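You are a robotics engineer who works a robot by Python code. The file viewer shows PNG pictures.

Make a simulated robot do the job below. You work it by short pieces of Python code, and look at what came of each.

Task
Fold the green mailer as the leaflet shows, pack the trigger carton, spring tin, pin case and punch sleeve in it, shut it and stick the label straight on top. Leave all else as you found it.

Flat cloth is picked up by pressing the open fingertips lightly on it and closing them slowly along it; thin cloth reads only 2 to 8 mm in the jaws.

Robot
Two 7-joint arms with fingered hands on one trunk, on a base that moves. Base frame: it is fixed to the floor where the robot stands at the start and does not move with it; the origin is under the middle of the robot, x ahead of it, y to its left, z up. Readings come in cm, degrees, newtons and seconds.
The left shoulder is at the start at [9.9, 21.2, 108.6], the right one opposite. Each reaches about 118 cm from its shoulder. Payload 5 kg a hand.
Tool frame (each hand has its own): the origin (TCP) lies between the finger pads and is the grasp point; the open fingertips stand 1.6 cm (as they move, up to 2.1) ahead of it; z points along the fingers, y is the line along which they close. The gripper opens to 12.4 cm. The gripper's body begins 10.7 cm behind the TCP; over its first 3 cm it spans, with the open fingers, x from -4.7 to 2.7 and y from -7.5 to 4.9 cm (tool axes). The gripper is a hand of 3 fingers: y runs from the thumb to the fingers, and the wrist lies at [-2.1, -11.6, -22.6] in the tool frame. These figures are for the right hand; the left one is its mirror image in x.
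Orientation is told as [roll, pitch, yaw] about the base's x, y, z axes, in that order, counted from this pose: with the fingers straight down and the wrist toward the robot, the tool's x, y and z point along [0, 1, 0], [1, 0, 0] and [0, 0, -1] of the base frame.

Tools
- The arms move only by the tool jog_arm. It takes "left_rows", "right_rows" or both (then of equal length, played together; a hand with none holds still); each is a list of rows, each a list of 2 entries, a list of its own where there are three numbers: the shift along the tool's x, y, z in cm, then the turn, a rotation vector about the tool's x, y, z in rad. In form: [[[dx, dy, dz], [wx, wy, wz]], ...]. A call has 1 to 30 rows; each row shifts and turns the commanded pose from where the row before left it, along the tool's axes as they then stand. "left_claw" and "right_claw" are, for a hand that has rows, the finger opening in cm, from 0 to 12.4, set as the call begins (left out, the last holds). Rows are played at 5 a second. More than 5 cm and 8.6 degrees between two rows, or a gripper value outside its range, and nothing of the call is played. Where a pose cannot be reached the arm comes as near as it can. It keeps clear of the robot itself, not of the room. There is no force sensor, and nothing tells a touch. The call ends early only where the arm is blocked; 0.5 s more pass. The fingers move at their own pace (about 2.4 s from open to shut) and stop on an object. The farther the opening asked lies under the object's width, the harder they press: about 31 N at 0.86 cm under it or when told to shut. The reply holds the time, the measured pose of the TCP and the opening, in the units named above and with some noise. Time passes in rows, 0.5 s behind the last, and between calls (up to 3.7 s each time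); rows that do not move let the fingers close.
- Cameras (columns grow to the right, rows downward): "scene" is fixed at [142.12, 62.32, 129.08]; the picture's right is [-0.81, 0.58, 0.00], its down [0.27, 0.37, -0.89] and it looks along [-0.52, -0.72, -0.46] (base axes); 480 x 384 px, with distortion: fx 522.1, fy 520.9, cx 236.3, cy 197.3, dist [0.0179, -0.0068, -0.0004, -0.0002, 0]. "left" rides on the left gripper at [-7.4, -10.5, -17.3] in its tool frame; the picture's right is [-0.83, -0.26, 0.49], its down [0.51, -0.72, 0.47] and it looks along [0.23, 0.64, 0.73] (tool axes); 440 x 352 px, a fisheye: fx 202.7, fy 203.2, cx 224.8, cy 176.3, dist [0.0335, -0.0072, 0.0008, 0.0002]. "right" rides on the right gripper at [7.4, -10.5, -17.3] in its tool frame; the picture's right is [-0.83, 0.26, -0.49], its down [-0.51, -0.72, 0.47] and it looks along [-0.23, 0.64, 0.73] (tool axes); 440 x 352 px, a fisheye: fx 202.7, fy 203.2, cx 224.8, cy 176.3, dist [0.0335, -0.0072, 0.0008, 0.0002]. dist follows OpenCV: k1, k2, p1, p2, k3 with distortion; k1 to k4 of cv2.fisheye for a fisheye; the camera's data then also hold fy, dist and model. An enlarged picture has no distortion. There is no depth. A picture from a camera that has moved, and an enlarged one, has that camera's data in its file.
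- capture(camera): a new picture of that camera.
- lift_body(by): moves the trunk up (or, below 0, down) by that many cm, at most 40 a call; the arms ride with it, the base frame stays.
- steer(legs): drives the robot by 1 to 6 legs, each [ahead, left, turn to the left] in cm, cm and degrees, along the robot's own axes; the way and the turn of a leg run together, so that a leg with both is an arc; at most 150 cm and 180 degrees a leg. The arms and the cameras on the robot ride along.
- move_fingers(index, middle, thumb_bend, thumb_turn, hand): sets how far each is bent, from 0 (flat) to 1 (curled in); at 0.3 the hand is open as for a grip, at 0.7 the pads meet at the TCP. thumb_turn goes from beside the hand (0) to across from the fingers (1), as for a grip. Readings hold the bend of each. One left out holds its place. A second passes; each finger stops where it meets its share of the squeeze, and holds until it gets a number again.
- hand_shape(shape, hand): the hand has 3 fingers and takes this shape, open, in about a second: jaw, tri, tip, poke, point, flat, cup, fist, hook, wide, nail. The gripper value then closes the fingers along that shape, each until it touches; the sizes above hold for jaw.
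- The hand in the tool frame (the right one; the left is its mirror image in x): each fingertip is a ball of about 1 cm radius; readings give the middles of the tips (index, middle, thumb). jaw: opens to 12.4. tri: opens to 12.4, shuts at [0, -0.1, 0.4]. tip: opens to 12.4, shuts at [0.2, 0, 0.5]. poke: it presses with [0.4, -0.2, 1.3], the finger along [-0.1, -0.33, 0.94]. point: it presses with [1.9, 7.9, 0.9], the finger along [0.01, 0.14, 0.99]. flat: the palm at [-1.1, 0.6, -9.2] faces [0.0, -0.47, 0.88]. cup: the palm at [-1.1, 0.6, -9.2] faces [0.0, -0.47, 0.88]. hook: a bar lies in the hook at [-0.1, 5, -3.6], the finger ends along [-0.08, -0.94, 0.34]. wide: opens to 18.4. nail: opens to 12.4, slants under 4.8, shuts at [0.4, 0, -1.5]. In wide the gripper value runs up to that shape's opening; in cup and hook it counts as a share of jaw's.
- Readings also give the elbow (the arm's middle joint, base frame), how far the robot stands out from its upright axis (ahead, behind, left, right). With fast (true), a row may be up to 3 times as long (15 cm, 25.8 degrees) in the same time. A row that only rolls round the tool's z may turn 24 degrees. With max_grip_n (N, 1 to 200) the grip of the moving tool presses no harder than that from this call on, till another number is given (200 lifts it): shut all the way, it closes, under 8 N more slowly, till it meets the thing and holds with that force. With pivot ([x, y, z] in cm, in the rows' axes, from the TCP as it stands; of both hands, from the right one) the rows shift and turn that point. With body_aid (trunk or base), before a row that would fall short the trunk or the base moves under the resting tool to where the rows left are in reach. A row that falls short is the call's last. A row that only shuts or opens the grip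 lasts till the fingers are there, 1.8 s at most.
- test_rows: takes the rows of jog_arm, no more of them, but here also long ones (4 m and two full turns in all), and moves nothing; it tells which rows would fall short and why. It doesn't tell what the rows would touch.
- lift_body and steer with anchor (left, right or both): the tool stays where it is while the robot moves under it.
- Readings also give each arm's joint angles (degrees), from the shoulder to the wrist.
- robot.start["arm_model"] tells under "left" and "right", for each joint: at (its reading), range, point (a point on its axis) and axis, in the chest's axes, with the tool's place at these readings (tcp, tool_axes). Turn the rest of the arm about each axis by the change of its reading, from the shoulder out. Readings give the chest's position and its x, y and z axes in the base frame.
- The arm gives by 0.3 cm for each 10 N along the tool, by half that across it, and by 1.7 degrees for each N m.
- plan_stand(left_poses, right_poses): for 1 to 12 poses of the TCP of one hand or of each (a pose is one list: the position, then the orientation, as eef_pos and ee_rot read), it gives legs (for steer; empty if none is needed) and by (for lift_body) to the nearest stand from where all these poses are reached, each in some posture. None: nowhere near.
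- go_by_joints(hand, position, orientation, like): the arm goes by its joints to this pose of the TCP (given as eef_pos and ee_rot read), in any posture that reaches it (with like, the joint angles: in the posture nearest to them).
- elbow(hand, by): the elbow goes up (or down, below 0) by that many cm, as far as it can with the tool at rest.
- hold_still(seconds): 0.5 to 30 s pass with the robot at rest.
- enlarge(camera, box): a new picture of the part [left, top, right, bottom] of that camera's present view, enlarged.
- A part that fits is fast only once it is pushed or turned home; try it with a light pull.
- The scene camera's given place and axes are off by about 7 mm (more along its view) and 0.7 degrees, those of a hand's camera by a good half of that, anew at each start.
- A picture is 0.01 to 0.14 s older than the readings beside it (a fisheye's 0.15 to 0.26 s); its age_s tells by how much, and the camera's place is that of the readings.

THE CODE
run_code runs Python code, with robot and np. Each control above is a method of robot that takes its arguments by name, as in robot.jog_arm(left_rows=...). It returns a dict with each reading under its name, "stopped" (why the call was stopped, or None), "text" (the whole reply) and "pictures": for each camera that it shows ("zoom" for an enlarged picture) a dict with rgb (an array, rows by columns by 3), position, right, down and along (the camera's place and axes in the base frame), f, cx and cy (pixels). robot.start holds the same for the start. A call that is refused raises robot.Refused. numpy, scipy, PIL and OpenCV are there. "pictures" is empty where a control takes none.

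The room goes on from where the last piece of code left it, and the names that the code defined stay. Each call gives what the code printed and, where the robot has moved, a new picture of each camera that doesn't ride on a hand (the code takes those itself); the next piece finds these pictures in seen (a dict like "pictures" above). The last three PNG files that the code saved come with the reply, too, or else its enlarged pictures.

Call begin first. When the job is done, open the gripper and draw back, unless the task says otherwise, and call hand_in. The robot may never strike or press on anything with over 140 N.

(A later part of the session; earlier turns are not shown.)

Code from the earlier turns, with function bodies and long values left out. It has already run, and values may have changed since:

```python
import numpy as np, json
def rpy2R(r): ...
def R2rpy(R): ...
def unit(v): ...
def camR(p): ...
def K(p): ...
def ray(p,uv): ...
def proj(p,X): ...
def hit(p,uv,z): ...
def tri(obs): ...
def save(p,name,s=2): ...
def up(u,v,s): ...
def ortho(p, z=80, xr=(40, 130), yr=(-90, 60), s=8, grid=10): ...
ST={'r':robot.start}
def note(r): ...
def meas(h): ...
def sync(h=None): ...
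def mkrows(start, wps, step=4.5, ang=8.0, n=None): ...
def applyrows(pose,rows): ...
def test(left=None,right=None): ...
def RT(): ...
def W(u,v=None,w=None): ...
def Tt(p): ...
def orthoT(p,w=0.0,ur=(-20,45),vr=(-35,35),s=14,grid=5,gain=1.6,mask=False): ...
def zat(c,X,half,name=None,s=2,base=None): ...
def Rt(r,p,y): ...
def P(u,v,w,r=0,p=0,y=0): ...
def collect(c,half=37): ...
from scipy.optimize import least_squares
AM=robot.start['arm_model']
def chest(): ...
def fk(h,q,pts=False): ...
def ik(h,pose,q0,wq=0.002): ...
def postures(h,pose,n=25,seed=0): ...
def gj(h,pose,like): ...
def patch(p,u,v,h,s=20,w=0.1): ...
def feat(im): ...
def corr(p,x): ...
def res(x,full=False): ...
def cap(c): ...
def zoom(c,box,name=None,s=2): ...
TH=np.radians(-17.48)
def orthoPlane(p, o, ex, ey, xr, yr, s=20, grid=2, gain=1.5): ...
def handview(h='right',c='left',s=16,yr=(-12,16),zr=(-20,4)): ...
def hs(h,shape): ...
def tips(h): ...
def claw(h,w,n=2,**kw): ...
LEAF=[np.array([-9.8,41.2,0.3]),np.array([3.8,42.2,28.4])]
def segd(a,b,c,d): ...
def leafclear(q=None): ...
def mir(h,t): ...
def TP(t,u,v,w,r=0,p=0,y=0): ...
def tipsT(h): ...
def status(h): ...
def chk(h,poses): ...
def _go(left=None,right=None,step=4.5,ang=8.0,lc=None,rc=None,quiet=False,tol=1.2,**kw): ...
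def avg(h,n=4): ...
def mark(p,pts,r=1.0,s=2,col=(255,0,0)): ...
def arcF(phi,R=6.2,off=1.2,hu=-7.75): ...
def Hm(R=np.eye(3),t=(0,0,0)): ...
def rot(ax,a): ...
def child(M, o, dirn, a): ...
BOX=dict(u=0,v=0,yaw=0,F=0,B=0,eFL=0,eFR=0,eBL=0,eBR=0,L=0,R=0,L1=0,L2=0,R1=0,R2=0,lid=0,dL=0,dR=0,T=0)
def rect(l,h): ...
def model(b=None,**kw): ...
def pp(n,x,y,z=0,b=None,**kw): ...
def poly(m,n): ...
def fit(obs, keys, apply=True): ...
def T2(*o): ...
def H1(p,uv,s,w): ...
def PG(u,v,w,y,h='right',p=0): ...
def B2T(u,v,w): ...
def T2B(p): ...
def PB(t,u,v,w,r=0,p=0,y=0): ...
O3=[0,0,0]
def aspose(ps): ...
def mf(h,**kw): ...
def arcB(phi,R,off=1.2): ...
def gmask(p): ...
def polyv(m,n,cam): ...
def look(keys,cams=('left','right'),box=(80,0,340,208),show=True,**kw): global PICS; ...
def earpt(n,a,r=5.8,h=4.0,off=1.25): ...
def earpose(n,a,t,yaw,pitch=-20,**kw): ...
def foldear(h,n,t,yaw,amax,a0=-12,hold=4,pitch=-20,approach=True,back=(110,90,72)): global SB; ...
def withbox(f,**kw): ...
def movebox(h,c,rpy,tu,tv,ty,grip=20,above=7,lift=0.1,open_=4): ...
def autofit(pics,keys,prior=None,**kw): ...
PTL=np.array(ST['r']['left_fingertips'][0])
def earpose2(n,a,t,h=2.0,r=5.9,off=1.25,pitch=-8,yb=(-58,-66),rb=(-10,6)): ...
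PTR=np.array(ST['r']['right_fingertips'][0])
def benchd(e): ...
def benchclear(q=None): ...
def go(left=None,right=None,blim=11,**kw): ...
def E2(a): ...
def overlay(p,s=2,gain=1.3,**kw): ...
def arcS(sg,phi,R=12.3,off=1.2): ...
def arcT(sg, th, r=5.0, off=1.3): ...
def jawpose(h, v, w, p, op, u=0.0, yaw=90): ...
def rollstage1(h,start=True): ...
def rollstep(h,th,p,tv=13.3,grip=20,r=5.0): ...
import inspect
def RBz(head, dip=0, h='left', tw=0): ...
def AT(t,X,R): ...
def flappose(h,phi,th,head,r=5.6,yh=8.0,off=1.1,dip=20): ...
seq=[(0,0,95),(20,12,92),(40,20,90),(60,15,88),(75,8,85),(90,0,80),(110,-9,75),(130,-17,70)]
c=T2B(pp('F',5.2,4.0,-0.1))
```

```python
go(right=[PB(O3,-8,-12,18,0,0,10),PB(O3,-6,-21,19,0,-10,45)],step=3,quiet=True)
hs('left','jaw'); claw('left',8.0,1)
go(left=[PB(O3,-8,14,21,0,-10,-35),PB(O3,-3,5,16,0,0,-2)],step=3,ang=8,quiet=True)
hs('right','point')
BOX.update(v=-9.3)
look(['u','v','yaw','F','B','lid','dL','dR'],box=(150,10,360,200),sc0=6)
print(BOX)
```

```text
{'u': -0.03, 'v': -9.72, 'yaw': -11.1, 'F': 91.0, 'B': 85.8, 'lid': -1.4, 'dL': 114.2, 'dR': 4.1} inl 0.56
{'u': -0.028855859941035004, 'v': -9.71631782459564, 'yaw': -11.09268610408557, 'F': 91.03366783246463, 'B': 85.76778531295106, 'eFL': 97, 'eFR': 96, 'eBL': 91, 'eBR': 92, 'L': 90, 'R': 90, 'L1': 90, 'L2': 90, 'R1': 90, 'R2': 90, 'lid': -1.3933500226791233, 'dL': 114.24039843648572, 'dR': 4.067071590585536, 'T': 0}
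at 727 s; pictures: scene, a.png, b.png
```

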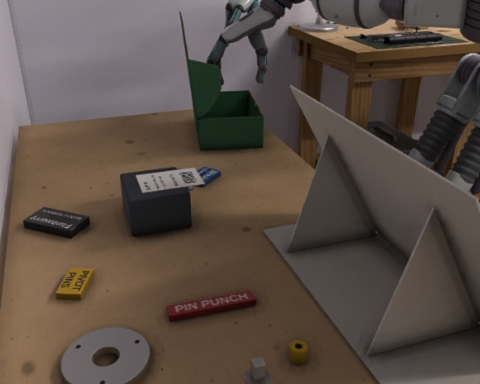

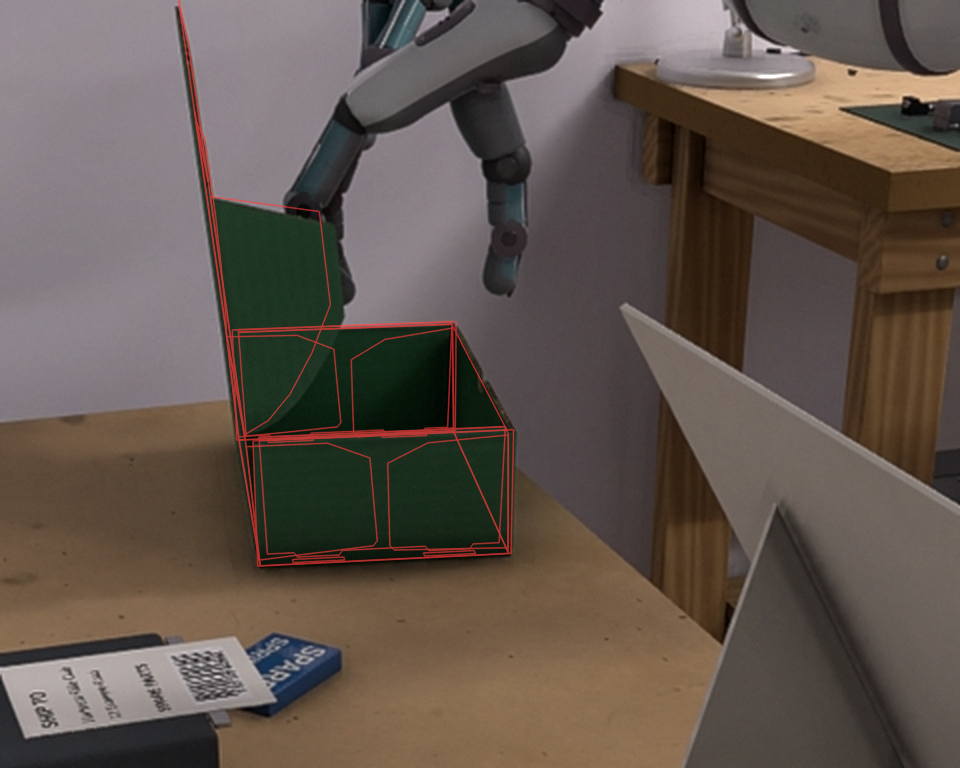

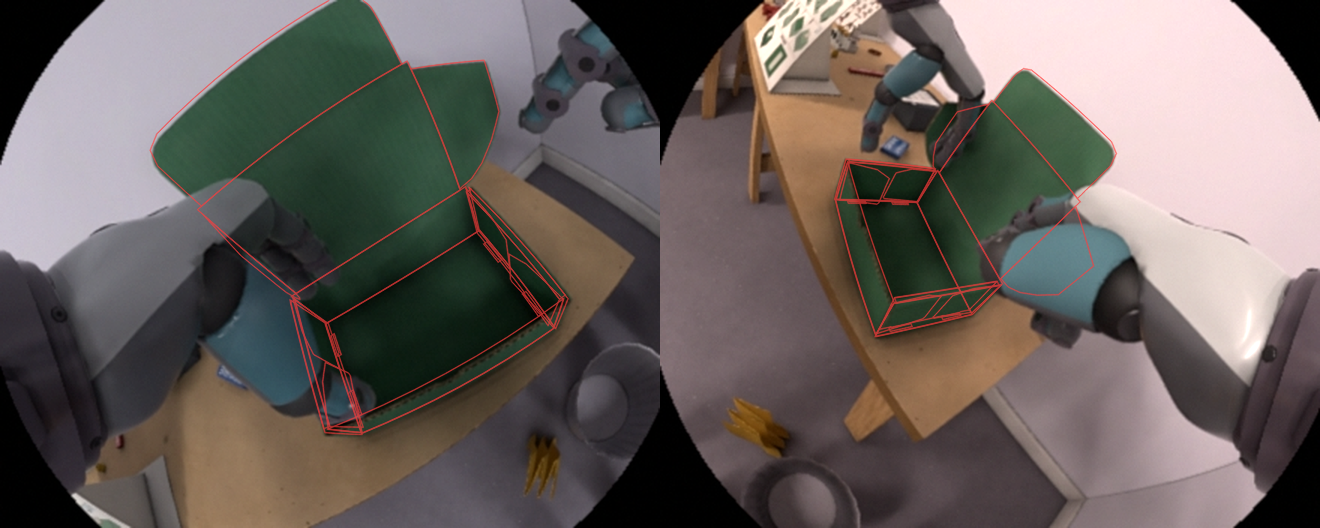

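```python
BOX.update(dL=92,F=89,dR=4)
go(left=[PB(O3,-0.85,4.5,11,0,0,-2),PB(O3,-0.85,4.5,3,0,0,-2)],step=2.5,quiet=True)
go(left=PB(O3,-0.85,4.5,0.85,0,0,-2),step=0.7,tol=2)
pre=[AT(PTR,B2T(1,-25,19),RBz(80,50,'right')),AT(PTR,B2T(7,-24,18),RBz(92,25,'right')),AT(PTR,B2T(11.0,-22,16.3),RBz(95,20,'right'))]
chk('right',pre+[flappose('right',*s) for s in seq])
go(right=pre,step=3,ang=8,quiet=True)
go(right=AT(PTR,B2T(10.8,-16.8,16.1),RBz(95,20,'right')),step=1.5)
look([],box=(150,10,360,200))
```

```text
left T [ 0.11 -5.37  1.84] rpy [ -0.6  -0.2 -12.7] err [ 0.11 -0.24  0.99] aerr [-0.6 -0.1  0.4] w 8.11 tips [[4.69, -7.27, 1.36], [5.26, -4.93, 1.44], [-4.8, -4.28, 1.4]] elb [-37.  34.  30.] leaf 34.7
right e 0.0 [ 34.  55. -23. 126.  36. -57.  82.] margin 18.0 elb [-62. -71.  24.] 
right e 0.0 [ 29.  42. -11. 105.  79. -40.  38.] margin 39.0 elb [-63. -65.  16.] 
right e 0.0 [ 35.  36. -11.  94.  89. -43.  25.] margin 50.0 elb [-59. -60.  14.] 
right e 0.0 [ 36.  33. -14.  96.  82. -41.  31.] margin 48.0 elb [-58. -58.  13.] 
right e 0.0 [ 30.  33. -12. 104.  74. -38.  39.] margin 40.0 elb [-62. -58.  12.] 
right e 0.0 [ 25.  31. -11. 108.  67. -37.  44.] margin 36.0 elb [-65. -57.  10.] 
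right e 0.0 [ 24.  28. -11. 110.  60. -38.  48.] margin 34.0 elb [-65. -55.   9.] 
right e 0.0 [ 24.  24. -10. 112.  51. -39.  53.] margin 32.0 elb [-66. -52.   8.] 
right e 0.0 [ 23.  17.  -8. 114.  40. -42.  58.] margin 30.0 elb [-66. -47.   6.] 
right e 0.0 [ 24.  10.  -8. 114.  29. -44.  62.] margin 30.0 elb [-65. -41.   4.] 
right e 0.0 [ 26.   3.  -8. 112.  19. -45.  64.] margin 26.0 elb [-64. -35.   4.] 
Traceback (most recent call last):
  File "code116", line 6, in <module>
    go(right=pre,step=3,ang=8,quiet=True)
    ~~^^^^^^^^^^^^^^^^^^^^^^^^^^^^^^^^^^^
  File "code82", line 15, in go
    if mn<blim or um<-68: raise Exception('bench clearance %.1f, elbow u %.0f'%(mn,um))
                          ^^^^^^^^^^^^^^^^^^^^^^^^^^^^^^^^^^^^^^^^^^^^^^^^^^^^^^^^^^^^^
Exception: bench clearance 4.6, elbow u -63
at 731 s; pictures: scene
```

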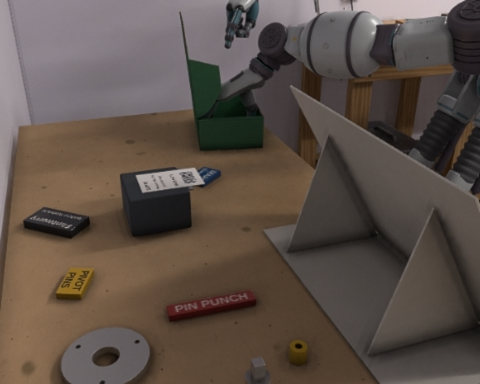

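```python
print(ST['r']['right_joint angles'],Tt(ST['r']['right_elbow']))
for dip in (50,60):
    pre=[AT(PTR,B2T(4,-24,19),RBz(80,65,'right')),AT(PTR,B2T(11.0,-22,16.5),RBz(92,dip,'right'))]
    q=np.array(ST['r']['right_joint angles'])
    for ps in pre+[flappose('right',*s,dip=dip) for s in seq]:
        q,e=ik('right',ps,q); print(dip,'%.1f'%e,q.round(),Tt(fk('right',q,True)[2][3]).round(),'%.1f'%benchclear(q))
```

```text
[66.1, 59.1, -53.2, 119.9, 53.8, -53.9, 23.2] [-51.03 -73.07  34.11]
50 0.0 [ 54.  54. -40. 122.  35. -72.  81.] [-53. -71.  28.] 19.4
50 0.0 [ 51.  53. -37. 105.  57. -46.  58.] [-53. -70.  27.] 17.9
50 0.0 [ 53.  49. -39. 104.  55. -48.  58.] [-51. -67.  25.] 17.4
50 0.0 [ 49.  49. -37. 111.  47. -50.  67.] [-54. -68.  24.] 15.4
50 0.0 [ 45.  49. -36. 116.  40. -52.  73.] [-55. -68.  23.] 13.4
50 0.0 [ 44.  47. -36. 118.  36. -55.  77.] [-55. -67.  21.] 12.2
50 0.0 [ 44.  44. -36. 119.  31. -59.  81.] [-54. -65.  20.] 11.4
50 0.0 [ 45.  40. -36. 119.  24. -65.  86.] [-53. -62.  18.] 10.8
50 0.0 [ 47.  34. -37. 118.  18. -70.  90.] [-51. -58.  16.] 11.5
50 0.0 [ 50.  29. -39. 115.  12. -74.  93.] [-48. -54.  15.] 13.0
60 0.0 [ 54.  54. -40. 122.  35. -72.  81.] [-53. -71.  28.] 19.4
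60 0.0 [ 56.  52. -40. 106.  50. -56.  60.] [-51. -69.  28.] 19.7
60 0.0 [ 58.  48. -42. 106.  48. -57.  60.] [-49. -67.  26.] 19.5
60 0.0 [ 54.  49. -41. 113.  42. -60.  68.] [-51. -68.  25.] 17.8
60 0.0 [ 51.  49. -41. 117.  37. -62.  73.] [-52. -67.  24.] 16.2
60 0.0 [ 51.  47. -41. 119.  33. -65.  77.] [-52. -66.  23.] 15.4
60 0.0 [ 52.  44. -42. 119.  29. -69.  80.] [-51. -65.  22.] 15.3
60 0.0 [ 53.  40. -43. 119.  24. -75.  85.] [-49. -62.  21.] 15.5
60 0.0 [ 55.  35. -44. 117.  20. -80.  89.] [-46. -58.  20.] 16.8
60 0.0 [ 57.  30. -45. 113.  15. -84.  92.] [-44. -55.  19.] 18.0
at 731 s; pictures: none, as the robot has not moved
```

```python
pre=[AT(PTR,B2T(4,-24,19),RBz(80,65,'right')),AT(PTR,B2T(11.2,-22,16.5),RBz(92,60,'right'))]
go(right=pre,step=3,ang=8)
go(right=AT(PTR,B2T(11.0,-16.7,16.0),RBz(93,60,'right')),step=1.5)
go(right=[flappose('right',*s,dip=60,r=5.4) for s in ((6,2,93),(20,11,92),(32,16,91),(45,18,90))],step=1.2)
BOX.update(lid=18,dR=48)
look(['lid','dR'],box=(150,0,360,190),prior={'lid':12,'dR':15})
```

```text
right T [ -1.33 -33.77  15.53] rpy [30.   0.2 -9. ] err [-0.08 -0.03 -0.04] aerr [0.  0.2 0.1] w 0.01 tips [[6.5, -33.35, 16.45], [-2.97, -38.28, 20.81], [2.31, -34.06, 19.56]] elb [-51. -70.  29.] 
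right T [ -0.65 -28.61  14.94] rpy [29.9  0.2 -7.8] err [-0.23  0.04 -0.13] aerr [-0.1  0.2  0.3] w 0.01 tips [[7.17, -28.02, 15.86], [-2.2, -33.14, 20.23], [3.0, -28.81, 18.97]] elb [-48. -67.  27.] 
right T [ -7.71 -25.69  14.19] rpy [ 29.7   0.  -11. ] err [-0.1   0.06 -0.03] aerr [-0.3  0.1  0.1] w 0.01 tips [[0.22, -25.62, 15.1], [-9.52, -30.11, 19.5], [-4.09, -26.08, 18.23]] elb [-51. -68.  25.] 
{'lid': 20.2, 'dR': 51.6} inl 0.42
at 738 s; pictures: scene, a.png, b.png
```

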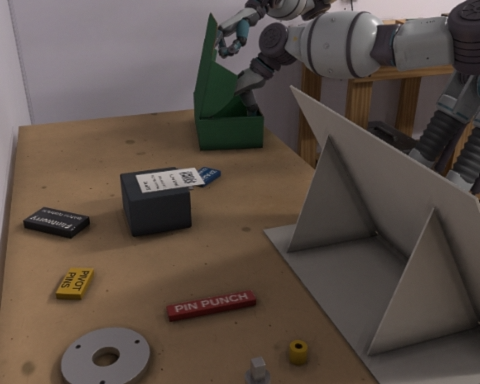

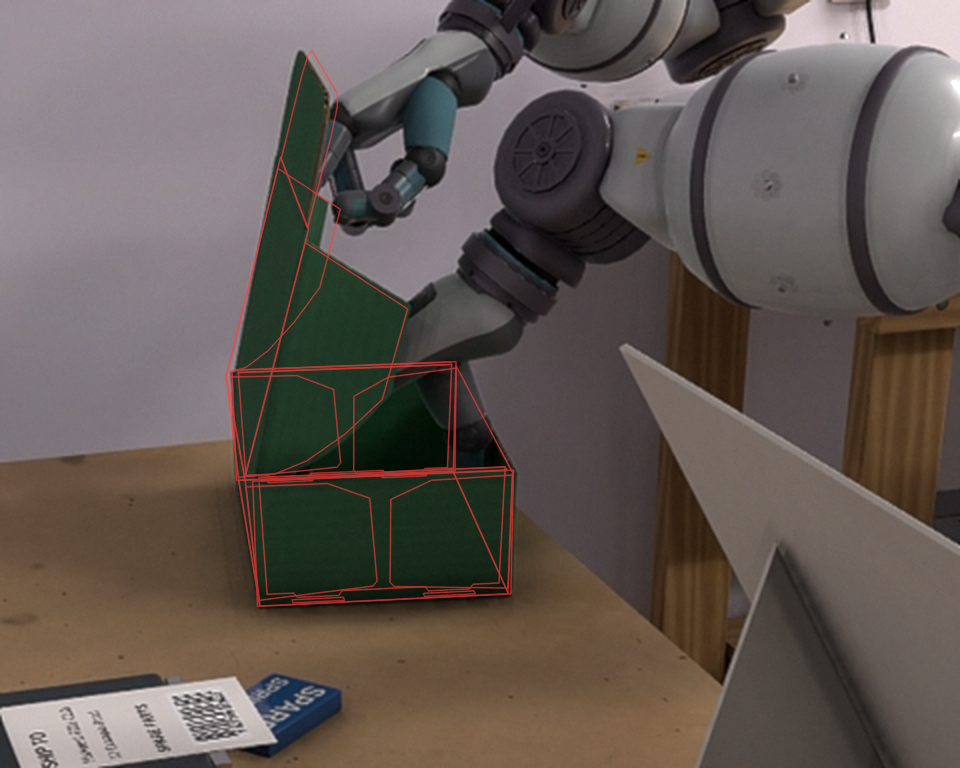

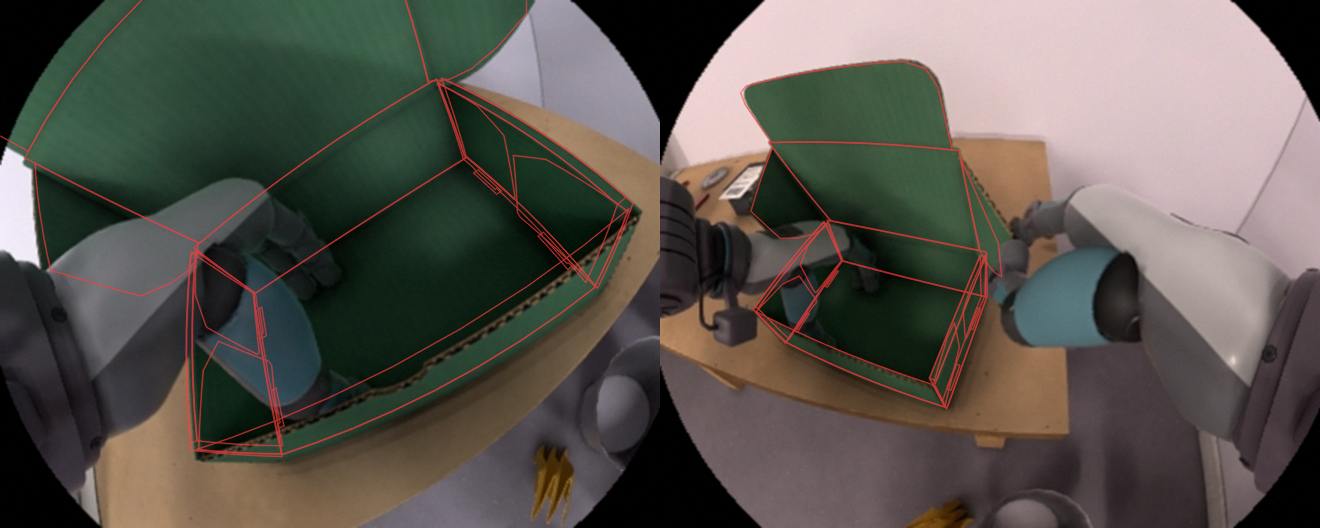

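```python
go(right=[flappose('right',*s,r=5.3,dip=d) for s,d in (((60,15,88),60),((75,9,85),59),((90,1,80),58),((100,-3,77),57),((110,-7,74),56))],step=1.2)
BOX.update(lid=-4,dR=110,F=86)
look(['lid','dR','F'],box=(150,0,360,190),prior={'lid':12,'dR':15,'F':4})
```

```text
right T [ -5.49 -18.34  15.86] rpy [ 33.8   0.  -27. ] err [-0.39  0.09 -0.1 ] aerr [-0.2  0.1  0.1] w 11.94 tips [[2.12, -20.46, 16.95], [-8.61, -22.42, 20.82], [-2.25, -19.98, 19.91]] elb [-47. -60.  20.] 
{'lid': 1.5, 'dR': 121.6, 'F': 109.6} inl 0.39
diverged ['F']
{'lid': 1.5, 'dR': 121.6} inl 0.39
at 740 s; pictures: scene, a.png, b.png
```

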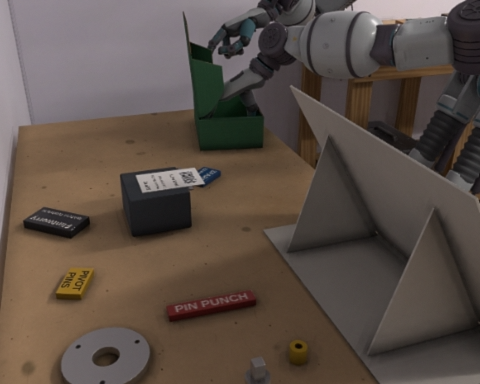

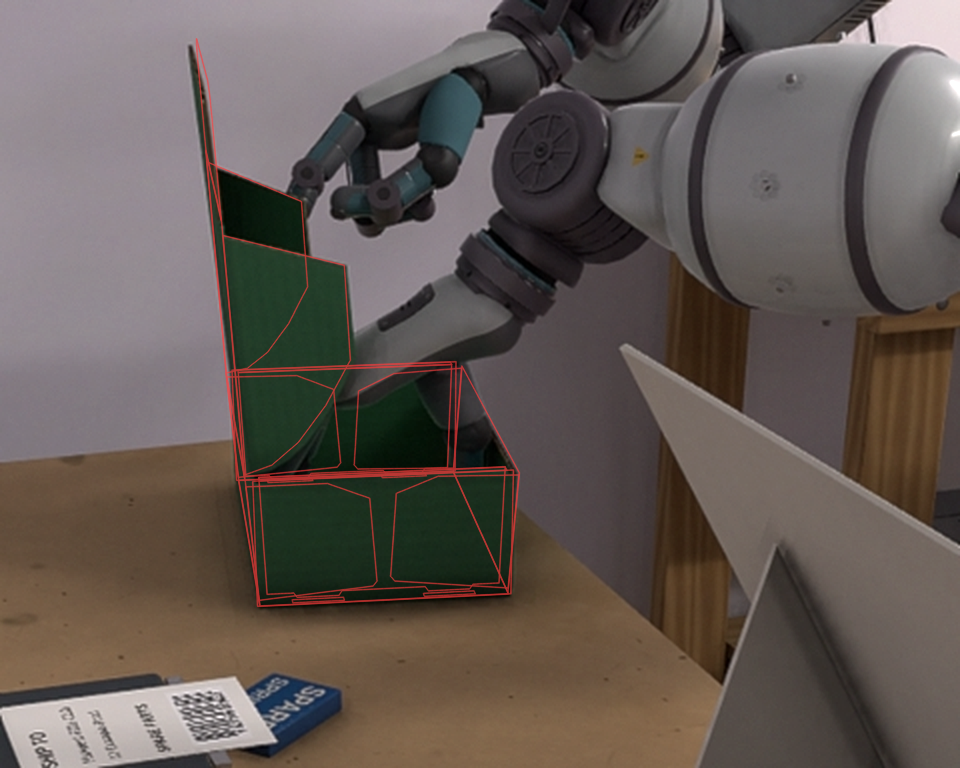

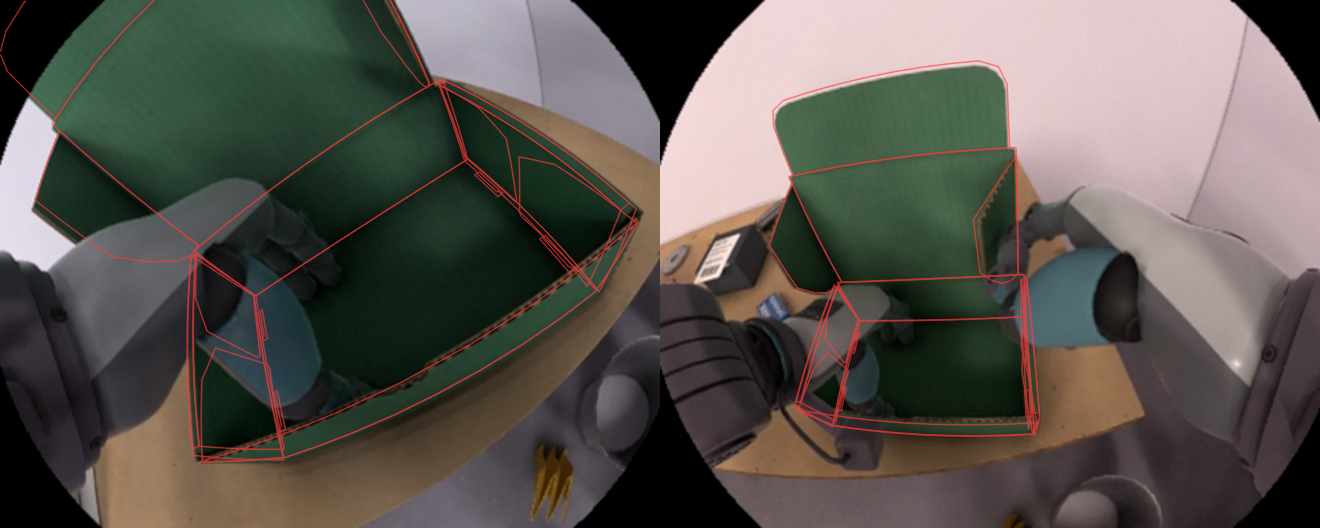

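```python
go(right=[flappose('right',*s,r=5.0,dip=55) for s in ((116,-9,72),(123,-10,69))],step=1.0,quiet=True)
BOX.update(lid=-4,dR=127)
look(['lid','dR'],box=(150,0,360,190),prior={'lid':8,'dR':8},show=False)
save(np.hstack([overlay(p,1.5) for p in PICS[1:]]),'c',1)
note(robot.hold_still(seconds=1.0))
go(right=[flappose('right',*s,r=5.0,dip=58) for s in ((110,-6,72),(90,0,78),(68,0,82))],step=1.5,quiet=True)
BOX.update(lid=-2,dR=90)
look(['lid','dR'],box=(150,0,360,190),prior={'lid':8,'dR':10})
```

```text
{'lid': -1.0, 'dR': 139.5} inl 0.35
{'lid': -0.0, 'dR': 91.3} inl 0.42
at 744 s; pictures: scene, c.png, a.png, b.png
```

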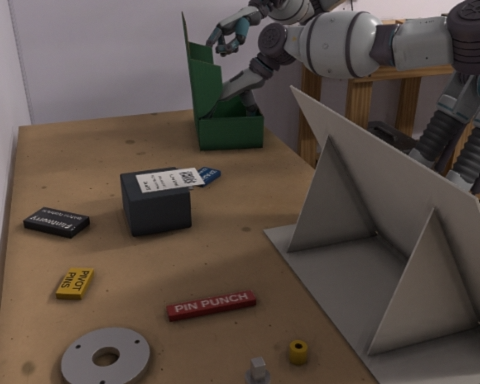

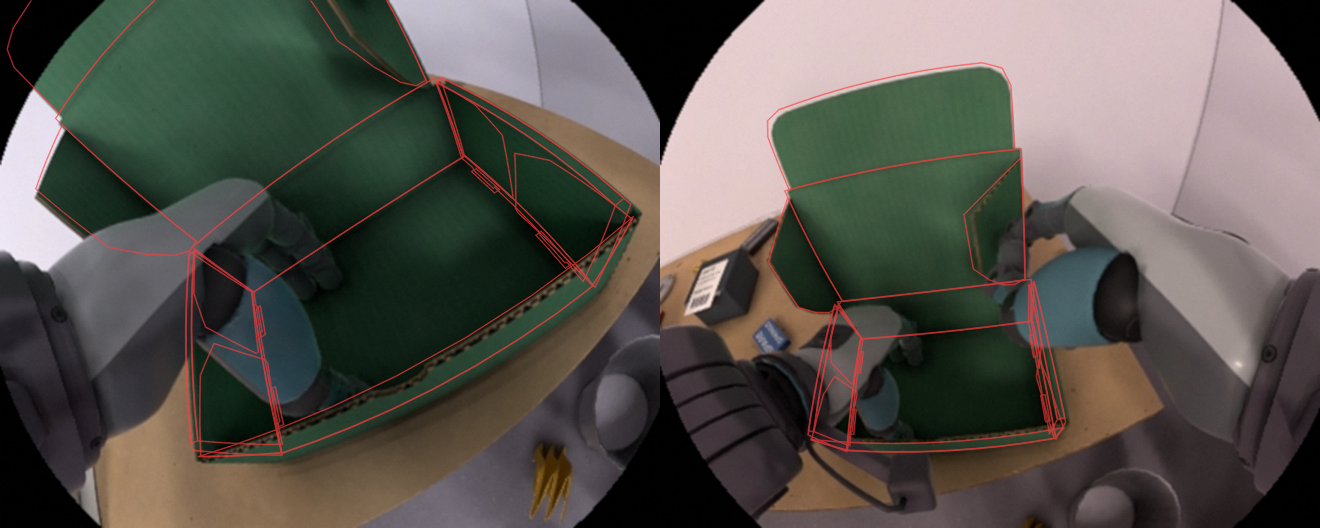

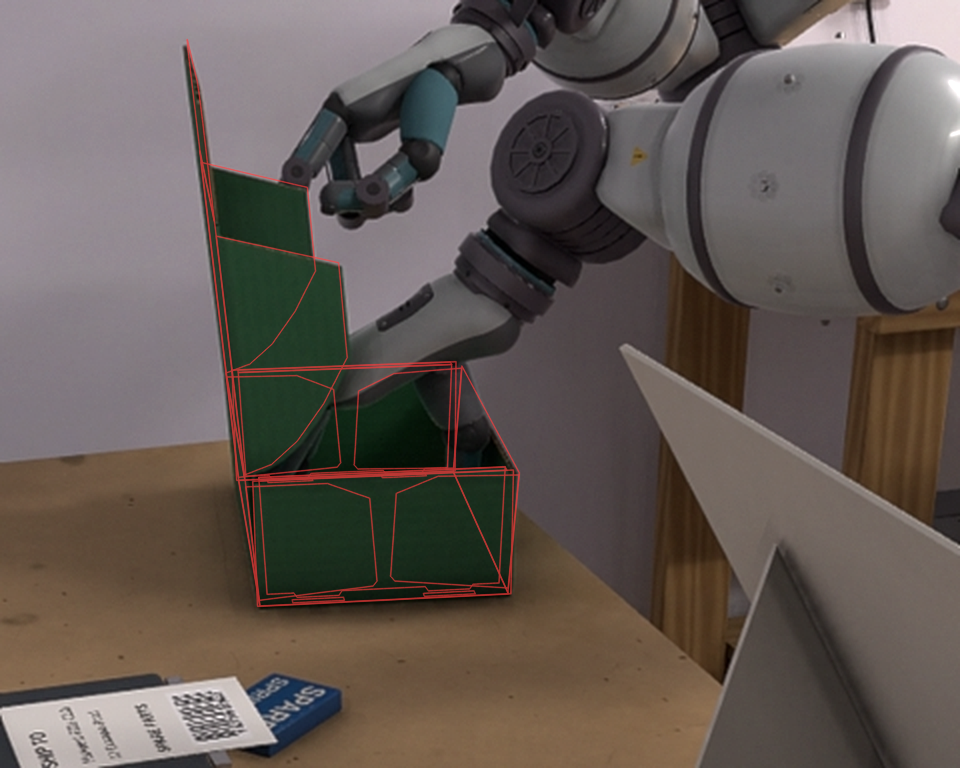

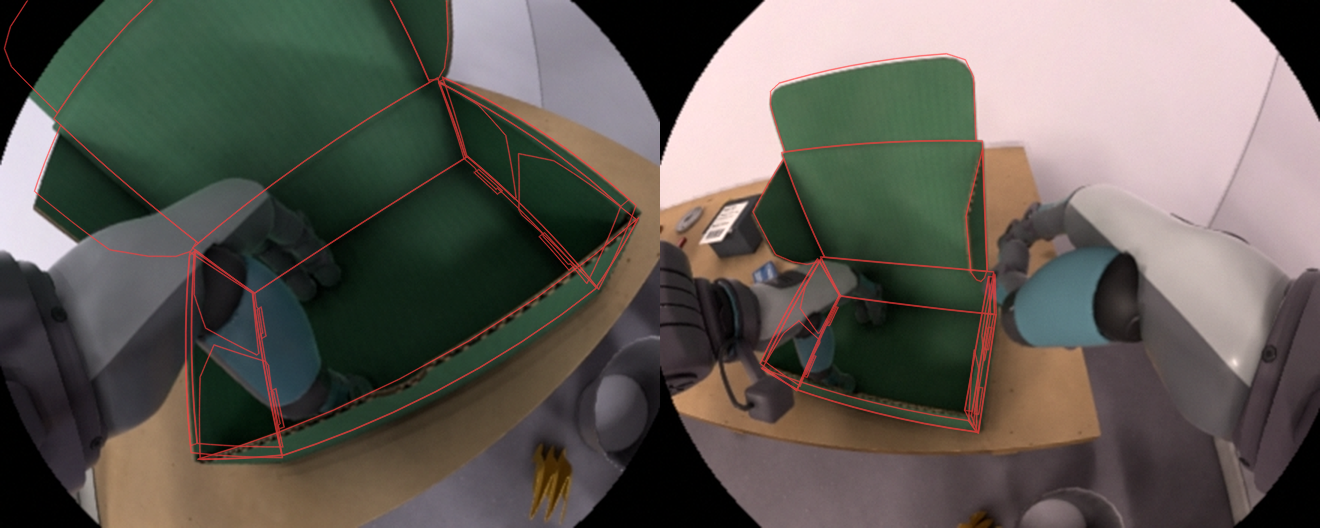

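```python
go(right=[AT(PTR,B2T(2,-19,20),RBz(80,65,'right')),PB(O3,-8,-18,24,0,-5,40)],step=3,quiet=True)
go(left=[PB(O3,-0.85,4.5,3,0,0,-2),PB(O3,-1.2,4.5,12,0,0,-2),PB(O3,-6,6,20,0,0,-2)],step=2.5,tol=2,quiet=True)
hs('right','jaw')
Z1=zoom('scene',(10,190,110,270)); Z2=zoom('scene',(40,245,140,325)); Z3=zoom('scene',(160,265,260,345)); Z4=zoom('scene',(115,140,235,236))
save(orthoT([cap('scene')],0,(5,55),(5,80),s=12),'a',1)
save(np.vstack([np.hstack([Z1['rgb'],Z2['rgb']]),np.hstack([Z3['rgb'],Z4['rgb']])]),'b',1.3)
print(Z1['rgb'].shape)
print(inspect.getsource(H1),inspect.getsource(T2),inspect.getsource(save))
```

```text
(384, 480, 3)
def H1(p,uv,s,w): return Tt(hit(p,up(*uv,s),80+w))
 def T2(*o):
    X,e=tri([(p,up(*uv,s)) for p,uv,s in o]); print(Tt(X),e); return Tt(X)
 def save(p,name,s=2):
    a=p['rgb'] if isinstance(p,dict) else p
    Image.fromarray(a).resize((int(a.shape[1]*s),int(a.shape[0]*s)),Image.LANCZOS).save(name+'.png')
at 752 s; pictures: scene, a.png, b.png
```

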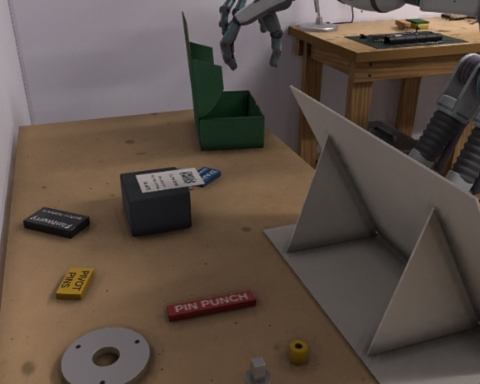

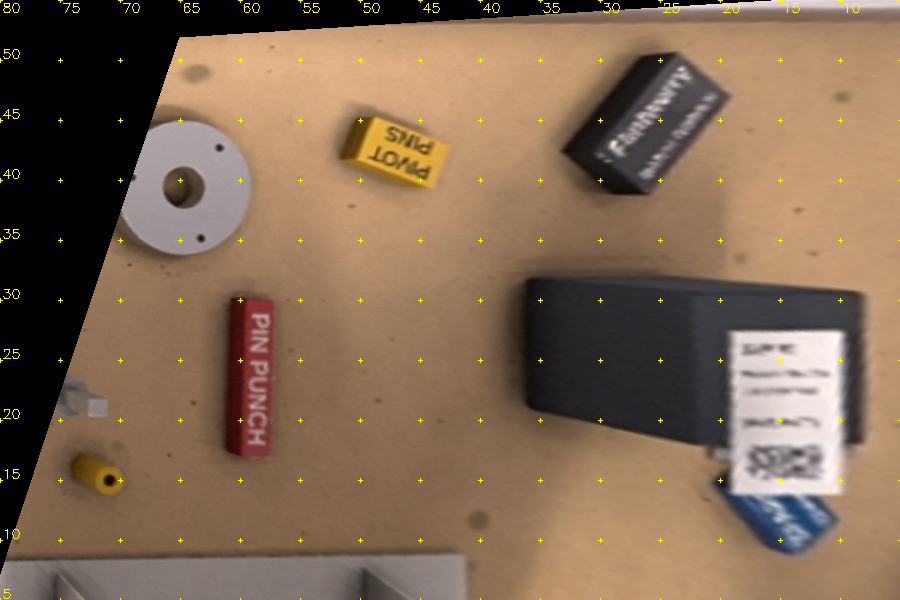

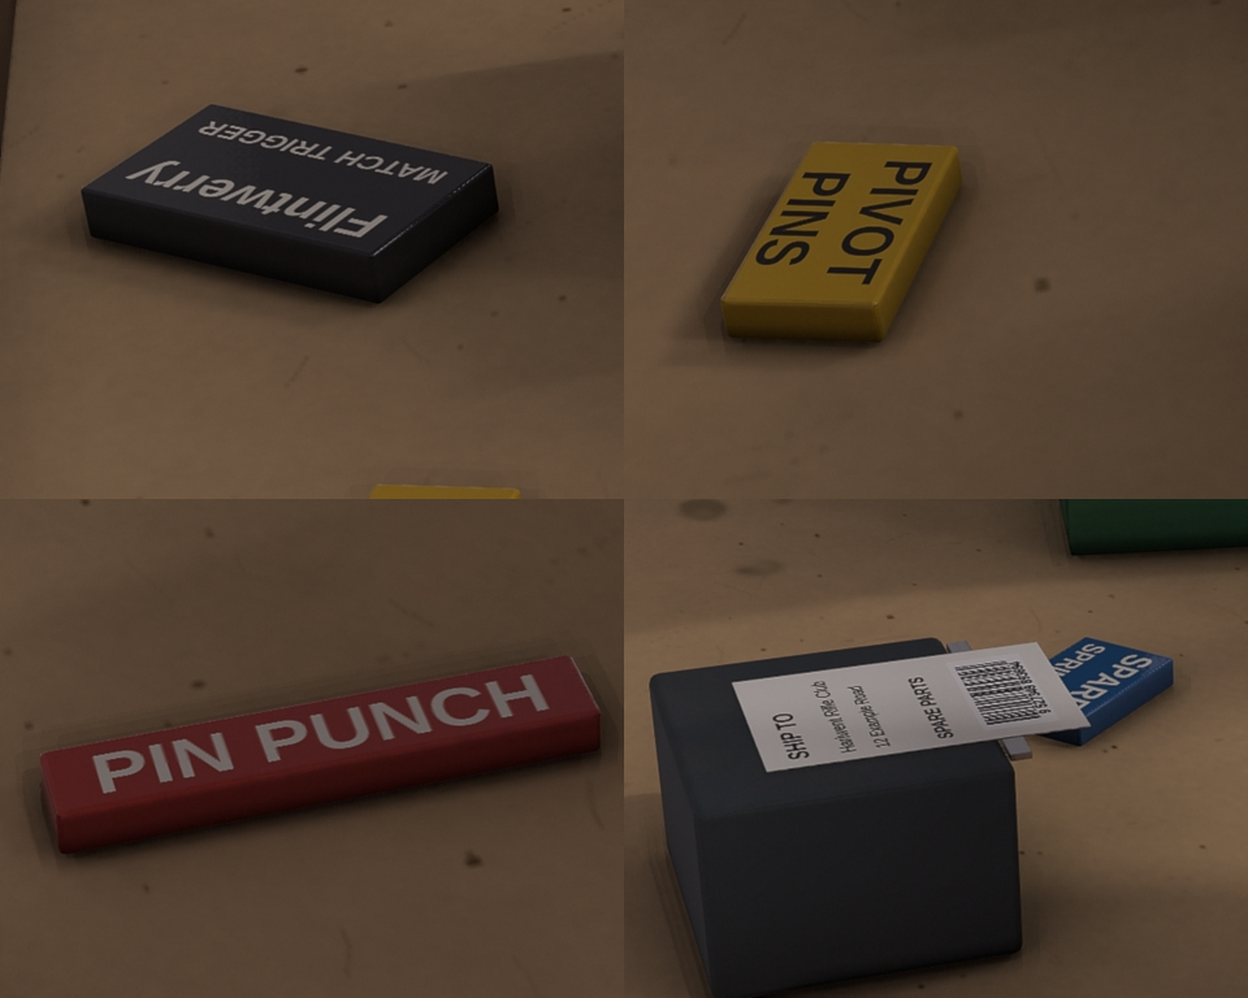

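```python
def fitcub(obs,x0):
    # obs: (pic, uv, scale, (sx,sy,top)); x=(u,v,yaw,L,Wd,H)
    def pts(x,s):
        a=np.radians(x[2]); d=np.array([np.cos(a),np.sin(a)]); n=np.array([-d[1],d[0]])
        c=np.array(x[:2])+d*s[0]*x[3]/2+n*s[1]*x[4]/2
        return W(c[0],c[1],x[5]*s[2])
    f=lambda x:np.concatenate([proj(p,pts(x,s))-np.array(up(*uv,sc)) for p,uv,sc,s in obs])
    r=least_squares(f,x0); print(r.x.round(2),'rms',np.sqrt(np.mean(r.fun**2)).round(2)); return r.x
o=lambda P_,off,L:[(P_,(a-off[0],b-off[1]),1.3,s) for (a,b),s in L]
TRG=fitcub(o(Z1,(0,0),[((211,105),(1,-1,1)),((492,165),(-1,-1,1)),((376,255),(-1,1,1)),((82,189),(1,1,1)),((381,302),(-1,1,0)),((90,235),(1,1,0)),((498,210),(-1,-1,0))]),[45,27,-45,9,6,1.5])
PIN=fitcub(o(Z2,(624,0),[((812,141),(-1,-1,1)),((957,147),(-1,1,1)),((878,303),(1,1,1)),((721,298),(1,-1,1)),((882,342),(1,1,0)),((727,337),(1,-1,0)),((963,183),(-1,1,0))]),[42,48,75,6,4,1])
PUN=fitcub(o(Z3,(0,499.2),[((42,752),(1,-1,1)),((571,656),(-1,-1,1)),((599,709),(-1,1,1)),((56,815),(1,1,1)),((60,853),(1,1,0)),((599,748),(-1,1,0))]),[24,60,0,13,2.5,1])
for uv in ((732,682),(1037,642),(1091,729),(768,771)): print([H1(Z4,(uv[0]-624,uv[1]-499.2),1.3,w).round(1).tolist() for w in (9,9.5,10)])
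print(H1(Z4,(1021-624,950-499.2),1.3,0),H1(Z4,(713-624,997-499.2),1.3,0))
print(ST['r'].keys())
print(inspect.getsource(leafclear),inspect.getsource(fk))
```

```text
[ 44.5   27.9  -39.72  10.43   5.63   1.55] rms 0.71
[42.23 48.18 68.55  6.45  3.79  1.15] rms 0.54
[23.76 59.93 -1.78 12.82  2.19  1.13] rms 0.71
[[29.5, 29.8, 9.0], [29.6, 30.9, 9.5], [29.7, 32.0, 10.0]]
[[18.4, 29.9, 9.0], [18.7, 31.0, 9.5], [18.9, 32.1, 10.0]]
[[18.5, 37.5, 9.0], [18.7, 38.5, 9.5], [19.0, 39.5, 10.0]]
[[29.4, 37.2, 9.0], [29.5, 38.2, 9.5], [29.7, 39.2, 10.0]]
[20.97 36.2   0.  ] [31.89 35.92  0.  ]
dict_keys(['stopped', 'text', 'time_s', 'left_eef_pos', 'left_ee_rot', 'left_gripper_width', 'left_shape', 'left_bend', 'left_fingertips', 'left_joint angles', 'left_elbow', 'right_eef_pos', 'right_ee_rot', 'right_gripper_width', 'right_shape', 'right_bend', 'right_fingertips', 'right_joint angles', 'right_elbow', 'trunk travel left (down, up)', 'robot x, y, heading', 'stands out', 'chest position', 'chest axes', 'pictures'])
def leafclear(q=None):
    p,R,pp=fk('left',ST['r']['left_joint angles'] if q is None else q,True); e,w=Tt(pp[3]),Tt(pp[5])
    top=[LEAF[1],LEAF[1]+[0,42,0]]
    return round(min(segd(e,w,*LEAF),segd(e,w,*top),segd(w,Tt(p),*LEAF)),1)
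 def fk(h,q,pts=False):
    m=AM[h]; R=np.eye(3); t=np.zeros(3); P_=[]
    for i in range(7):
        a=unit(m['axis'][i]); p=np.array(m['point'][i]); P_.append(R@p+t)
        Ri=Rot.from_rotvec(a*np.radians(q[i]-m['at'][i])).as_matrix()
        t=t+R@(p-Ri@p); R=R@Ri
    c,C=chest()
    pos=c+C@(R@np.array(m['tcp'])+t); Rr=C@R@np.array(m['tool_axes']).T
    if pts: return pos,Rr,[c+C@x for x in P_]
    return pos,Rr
at 752 s; pictures: none, as the robot has not moved
```

```python
r=ST['r']
for k in ('trunk travel left (down, up)','robot x, y, heading','stands out','chest position','chest axes'): print(k,r[k])
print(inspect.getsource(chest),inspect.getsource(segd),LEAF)
print([Tt(x).round(1) for x in fk('right',r['right_joint angles'],True)[2]])
print([Tt(x).round(1) for x in fk('left',r['left_joint angles'],True)[2]])
print(robot.plan_stand(right_poses=[list(p)+list(R2rpy(R)) for p,R in (PG(44.5,27.9,1.3,50),PG(42.2,48.2,1.3,68.6),PG(23.8,59.9,1.3,88),PG(0,-12,2,-11),PG(-3,-12,14,-11))])['text'])
```

```text
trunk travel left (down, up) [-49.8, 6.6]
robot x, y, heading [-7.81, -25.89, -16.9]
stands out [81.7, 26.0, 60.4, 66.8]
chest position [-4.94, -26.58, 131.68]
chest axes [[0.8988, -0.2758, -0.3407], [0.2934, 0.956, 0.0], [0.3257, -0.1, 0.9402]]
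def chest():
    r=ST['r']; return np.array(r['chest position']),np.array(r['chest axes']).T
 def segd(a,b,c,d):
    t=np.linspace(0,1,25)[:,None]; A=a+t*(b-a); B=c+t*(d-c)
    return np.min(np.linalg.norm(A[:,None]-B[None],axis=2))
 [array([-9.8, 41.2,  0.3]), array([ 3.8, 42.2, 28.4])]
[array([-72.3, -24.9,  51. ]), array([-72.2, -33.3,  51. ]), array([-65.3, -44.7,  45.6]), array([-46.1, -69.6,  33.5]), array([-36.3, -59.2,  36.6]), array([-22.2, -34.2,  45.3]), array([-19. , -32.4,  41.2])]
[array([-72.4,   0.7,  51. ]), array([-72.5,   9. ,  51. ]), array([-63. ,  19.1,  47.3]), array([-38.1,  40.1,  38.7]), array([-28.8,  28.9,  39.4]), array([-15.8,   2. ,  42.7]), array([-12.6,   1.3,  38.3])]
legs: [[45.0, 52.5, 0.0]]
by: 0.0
at 754 s; pictures: scene
```

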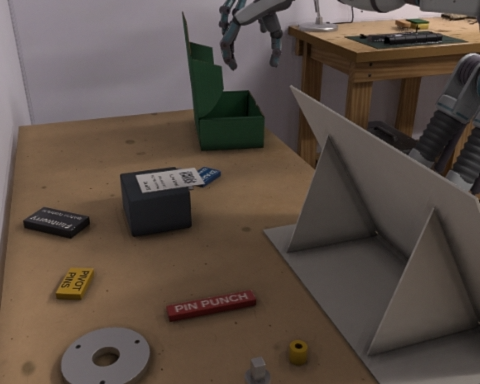

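```python
_chest0=chest
def robT():
    x,y,hd=ST['r']['robot x, y, heading']; return np.r_[Tt(np.array([x,y,80.]))[:2],hd-TH]
def atstand(u,v,hd,dz=0):
    c,C=_chest0(); r0=robT(); Rz=rot([0,0,1],hd-r0[2]); o0=W(r0[0],r0[1],0); o1=W(u,v,dz)
    return o1+Rz@(c-o0),Rz@C
def obst():
    a,b=pp('T',7.35,10.5),pp('T',7.35,-10.5); c=pp('lid',0,11); d=pp('lid',15.25,11)
    return {'lid':[(a,b),(c,d),(d,a),(pp('dL',6.85,-12.2),d)],'leaf':[tuple(LEAF),(LEAF[1],LEAF[1]+[0,42,0])]}
def armclear(h,q):
    p,R,P_=fk(h,q,True); s,e,w,t=Tt(P_[1]),Tt(P_[3]),Tt(P_[5]),Tt(p)
    return {k:round(min(segd(a,b,*o) for o in v for a,b in ((s,e),(e,w),(w,t))),1) for k,v in obst().items()}
picks={'trg':PG(44.5,27.9,1.3,50.3),'pin':PG(42.2,48.2,1.3,68.6),'pun':PG(23.8,59.9,1.3,88.2),'tin':PG(14,17,1.3,40),'box':PB(O3,-0.5,-2.4,2,0,0,0),'boxup':PB(O3,-2,0,13,0,0,0)}
q0=[66,50,-53,100,54,-54,23]
lo,hi=np.array(AM['right']['range']).T
for st in ((-40,30,0),(-42,25,15),(-45,20,25),(-38,35,-10),(-42,32,10),(-40,40,0)):
    ch=atstand(*st); chest=lambda:ch
    print(st,'shoulder',Tt(fk('right',q0,True)[2][1]).round())
    for k,ps in picks.items():
        q,e=ik('right',ps,q0); print('  ',k,'e %.1f'%e,q.round(),'m',np.min(np.minimum(q-lo,hi-q)).round(),Tt(fk('right',q,True)[2][3]).round(),armclear('right',q))
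chest=_chest0
```

```text
(-40, 30, 0) shoulder [-29.  11.  51.]
   trg e 0.0 [ 66.  46. -56.  84.  65. -50.  -5.] m 60.0 [  6. -12.  28.] {'lid': np.float64(3.0), 'leaf': np.float64(41.6)}
   pin e 0.0 [ 73.  28. -59.  73.  67. -54. -19.] m 51.0 [11.  3. 26.] {'lid': np.float64(4.2), 'leaf': np.float64(31.0)}
   pun e 0.0 [ 71.  23. -67.  88.  65. -57. -18.] m 46.0 [10.  7. 24.] {'lid': np.float64(7.2), 'leaf': np.float64(18.7)}
   tin e 0.0 [ 42.  77. -58. 131.  28. -44.  47.] m 13.0 [ -9. -31.  39.] {'lid': np.float64(5.6), 'leaf': np.float64(31.5)}
   box e 0.0 [  83.  114. -124.  139.   -8.  -45.  107.] m 5.0 [-31. -36.  57.] {'lid': np.float64(17.2), 'leaf': np.float64(50.5)}
   boxup e 4.5 [  86.  127. -111.  144.   22.  -36.   80.] m 0.0 [-41. -34.  60.] {'lid': np.float64(15.3), 'leaf': np.float64(50.5)}
(-42, 25, 15) shoulder [-27.  10.  51.]
   trg e 0.0 [ 59.  61. -53.  88.  65. -44.   4.] m 56.0 [ 10. -15.  33.] {'lid': np.float64(2.0), 'leaf': np.float64(42.4)}
   pin e 0.0 [ 69.  41. -55.  77.  68. -51. -13.] m 64.0 [14.  1. 28.] {'lid': np.float64(2.4), 'leaf': np.float64(32.6)}
   pun e 0.0 [ 69.  35. -63.  90.  65. -54. -12.] m 54.0 [14.  6. 25.] {'lid': np.float64(6.7), 'leaf': np.float64(19.6)}
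   tin e 0.0 [ 45.  89. -70. 134.  13. -41.  74.] m 10.0 [  1. -29.  47.] {'lid': np.float64(6.3), 'leaf': np.float64(31.5)}
   box e 0.0 [ 114.  147. -142.  142.    6.  -47.   73.] m 0.0 [-45. -34.  45.] {'lid': np.float64(17.2), 'leaf': np.float64(50.0)}
   boxup e 6.4 [ 100.  147. -123.  144.   30.  -36.   65.] m 0.0 [-44. -35.  56.] {'lid': np.float64(16.1), 'leaf': np.float64(50.0)}
(-45, 20, 25) shoulder [-27.   8.  51.]
   trg e 0.0 [ 56.  68. -52.  86.  68. -39.   9.] m 58.0 [ 12. -15.  36.] {'lid': np.float64(5.9), 'leaf': np.float64(42.5)}
   pin e 0.0 [ 67.  48. -52.  74.  70. -49. -12.] m 66.0 [15.  1. 29.] {'lid': np.float64(2.4), 'leaf': np.float64(32.8)}
   pun e 0.0 [ 68.  41. -59.  87.  66. -52. -11.] m 57.0 [14.  6. 27.] {'lid': np.float64(6.7), 'leaf': np.float64(19.6)}
   tin e 0.0 [ 50.  93. -78. 133.   9. -42.  86.] m 11.0 [  6. -27.  51.] {'lid': np.float64(5.5), 'leaf': np.float64(31.5)}
   box e 0.0 [ 109.  147. -144.  143.   -2.  -50.   89.] m 0.0 [-38. -39.  49.] {'lid': np.float64(17.2), 'leaf': np.float64(51.7)}
   boxup e 7.4 [  91.  147. -125.  144.   17.  -33.   87.] m 0.0 [-36. -38.  61.] {'lid': np.float64(15.8), 'leaf': np.float64(51.7)}
(-38, 35, -10) shoulder [-31.  15.  51.]
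   trg e 0.0 [ 69.  39. -58.  82.  66. -52. -12.] m 62.0 [ 3. -9. 27.] {'lid': np.float64(1.4), 'leaf': np.float64(40.6)}
   pin e 0.0 [ 74.  21. -62.  72.  68. -56. -23.] m 44.0 [ 9.  5. 25.] {'lid': np.float64(6.2), 'leaf': np.float64(29.7)}
   pun e 0.0 [ 71.  18. -70.  89.  66. -59. -21.] m 41.0 [ 8.  8. 23.] {'lid': np.float64(7.8), 'leaf': np.float64(18.0)}
   tin e 0.0 [ 45.  72. -59. 129.  37. -44.  33.] m 15.0 [-16. -28.  36.] {'lid': np.float64(5.6), 'leaf': np.float64(31.5)}
   box e 0.0 [  75.  108. -111.  136.   -3.  -39.  101.] m 8.0 [-35. -33.  57.] {'lid': np.float64(17.2), 'leaf': np.float64(49.5)}
   boxup e 1.9 [  79.  119. -101.  144.   22.  -37.   79.] m 0.0 [-43. -31.  61.] {'lid': np.float64(14.2), 'leaf': np.float64(49.5)}
(-42, 32, 10) shoulder [-28.  15.  51.]
   trg e 0.0 [ 59.  60. -52.  86.  70. -44.  -5.] m 58.0 [  7. -12.  32.] {'lid': np.float64(0.4), 'leaf': np.float64(41.6)}
   pin e 0.0 [ 68.  41. -55.  78.  70. -52. -18.] m 63.0 [12.  3. 27.] {'lid': np.float64(3.8), 'leaf': np.float64(31.3)}
   pun e 0.0 [ 68.  37. -63.  93.  67. -55. -16.] m 51.0 [11.  6. 25.] {'lid': np.float64(7.1), 'leaf': np.float64(18.9)}
   tin e 0.0 [ 49.  91. -74. 131.  16. -33.  68.] m 13.0 [ -5. -26.  49.] {'lid': np.float64(6.8), 'leaf': np.float64(31.5)}
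   box e 0.0 [ 113.  144. -136.  136.   15.  -40.   65.] m 3.0 [-48. -28.  47.] {'lid': np.float64(17.2), 'leaf': np.float64(47.4)}
   boxup e 2.4 [  99.  146. -119.  144.   31.  -38.   63.] m 0.0 [-48. -28.  56.] {'lid': np.float64(14.5), 'leaf': np.float64(47.4)}
(-40, 40, 0) shoulder [-29.  21.  51.]
   trg e 0.0 [ 62.  54. -52.  84.  73. -48. -15.] m 60.0 [ 3. -8. 30.] {'lid': np.float64(0.1), 'leaf': np.float64(40.1)}
   pin e 0.0 [ 69.  37. -56.  79.  72. -55. -24.] m 60.0 [ 9.  5. 26.] {'lid': np.float64(6.8), 'leaf': np.float64(29.6)}
   pun e 0.0 [ 68.  34. -65.  97.  69. -57. -21.] m 47.0 [ 8.  7. 24.] {'lid': np.float64(7.9), 'leaf': np.float64(18.0)}
   tin e 0.0 [ 48.  90. -70. 128.  29. -28.  48.] m 16.0 [-13. -24.  48.] {'lid': np.float64(7.1), 'leaf': np.float64(31.5)}
   box e 0.0 [ 108.  133. -131.  130.   21.  -32.   62.] m 14.0 [-48. -23.  49.] {'lid': np.float64(17.2), 'leaf': np.float64(45.1)}
   boxup e 0.0 [  95.  137. -113.  141.   33.  -35.   61.] m 3.0 [-50. -21.  58.] {'lid': np.float64(13.5), 'leaf': np.float64(45.1)}
at 754 s; pictures: none, as the robot has not moved
```

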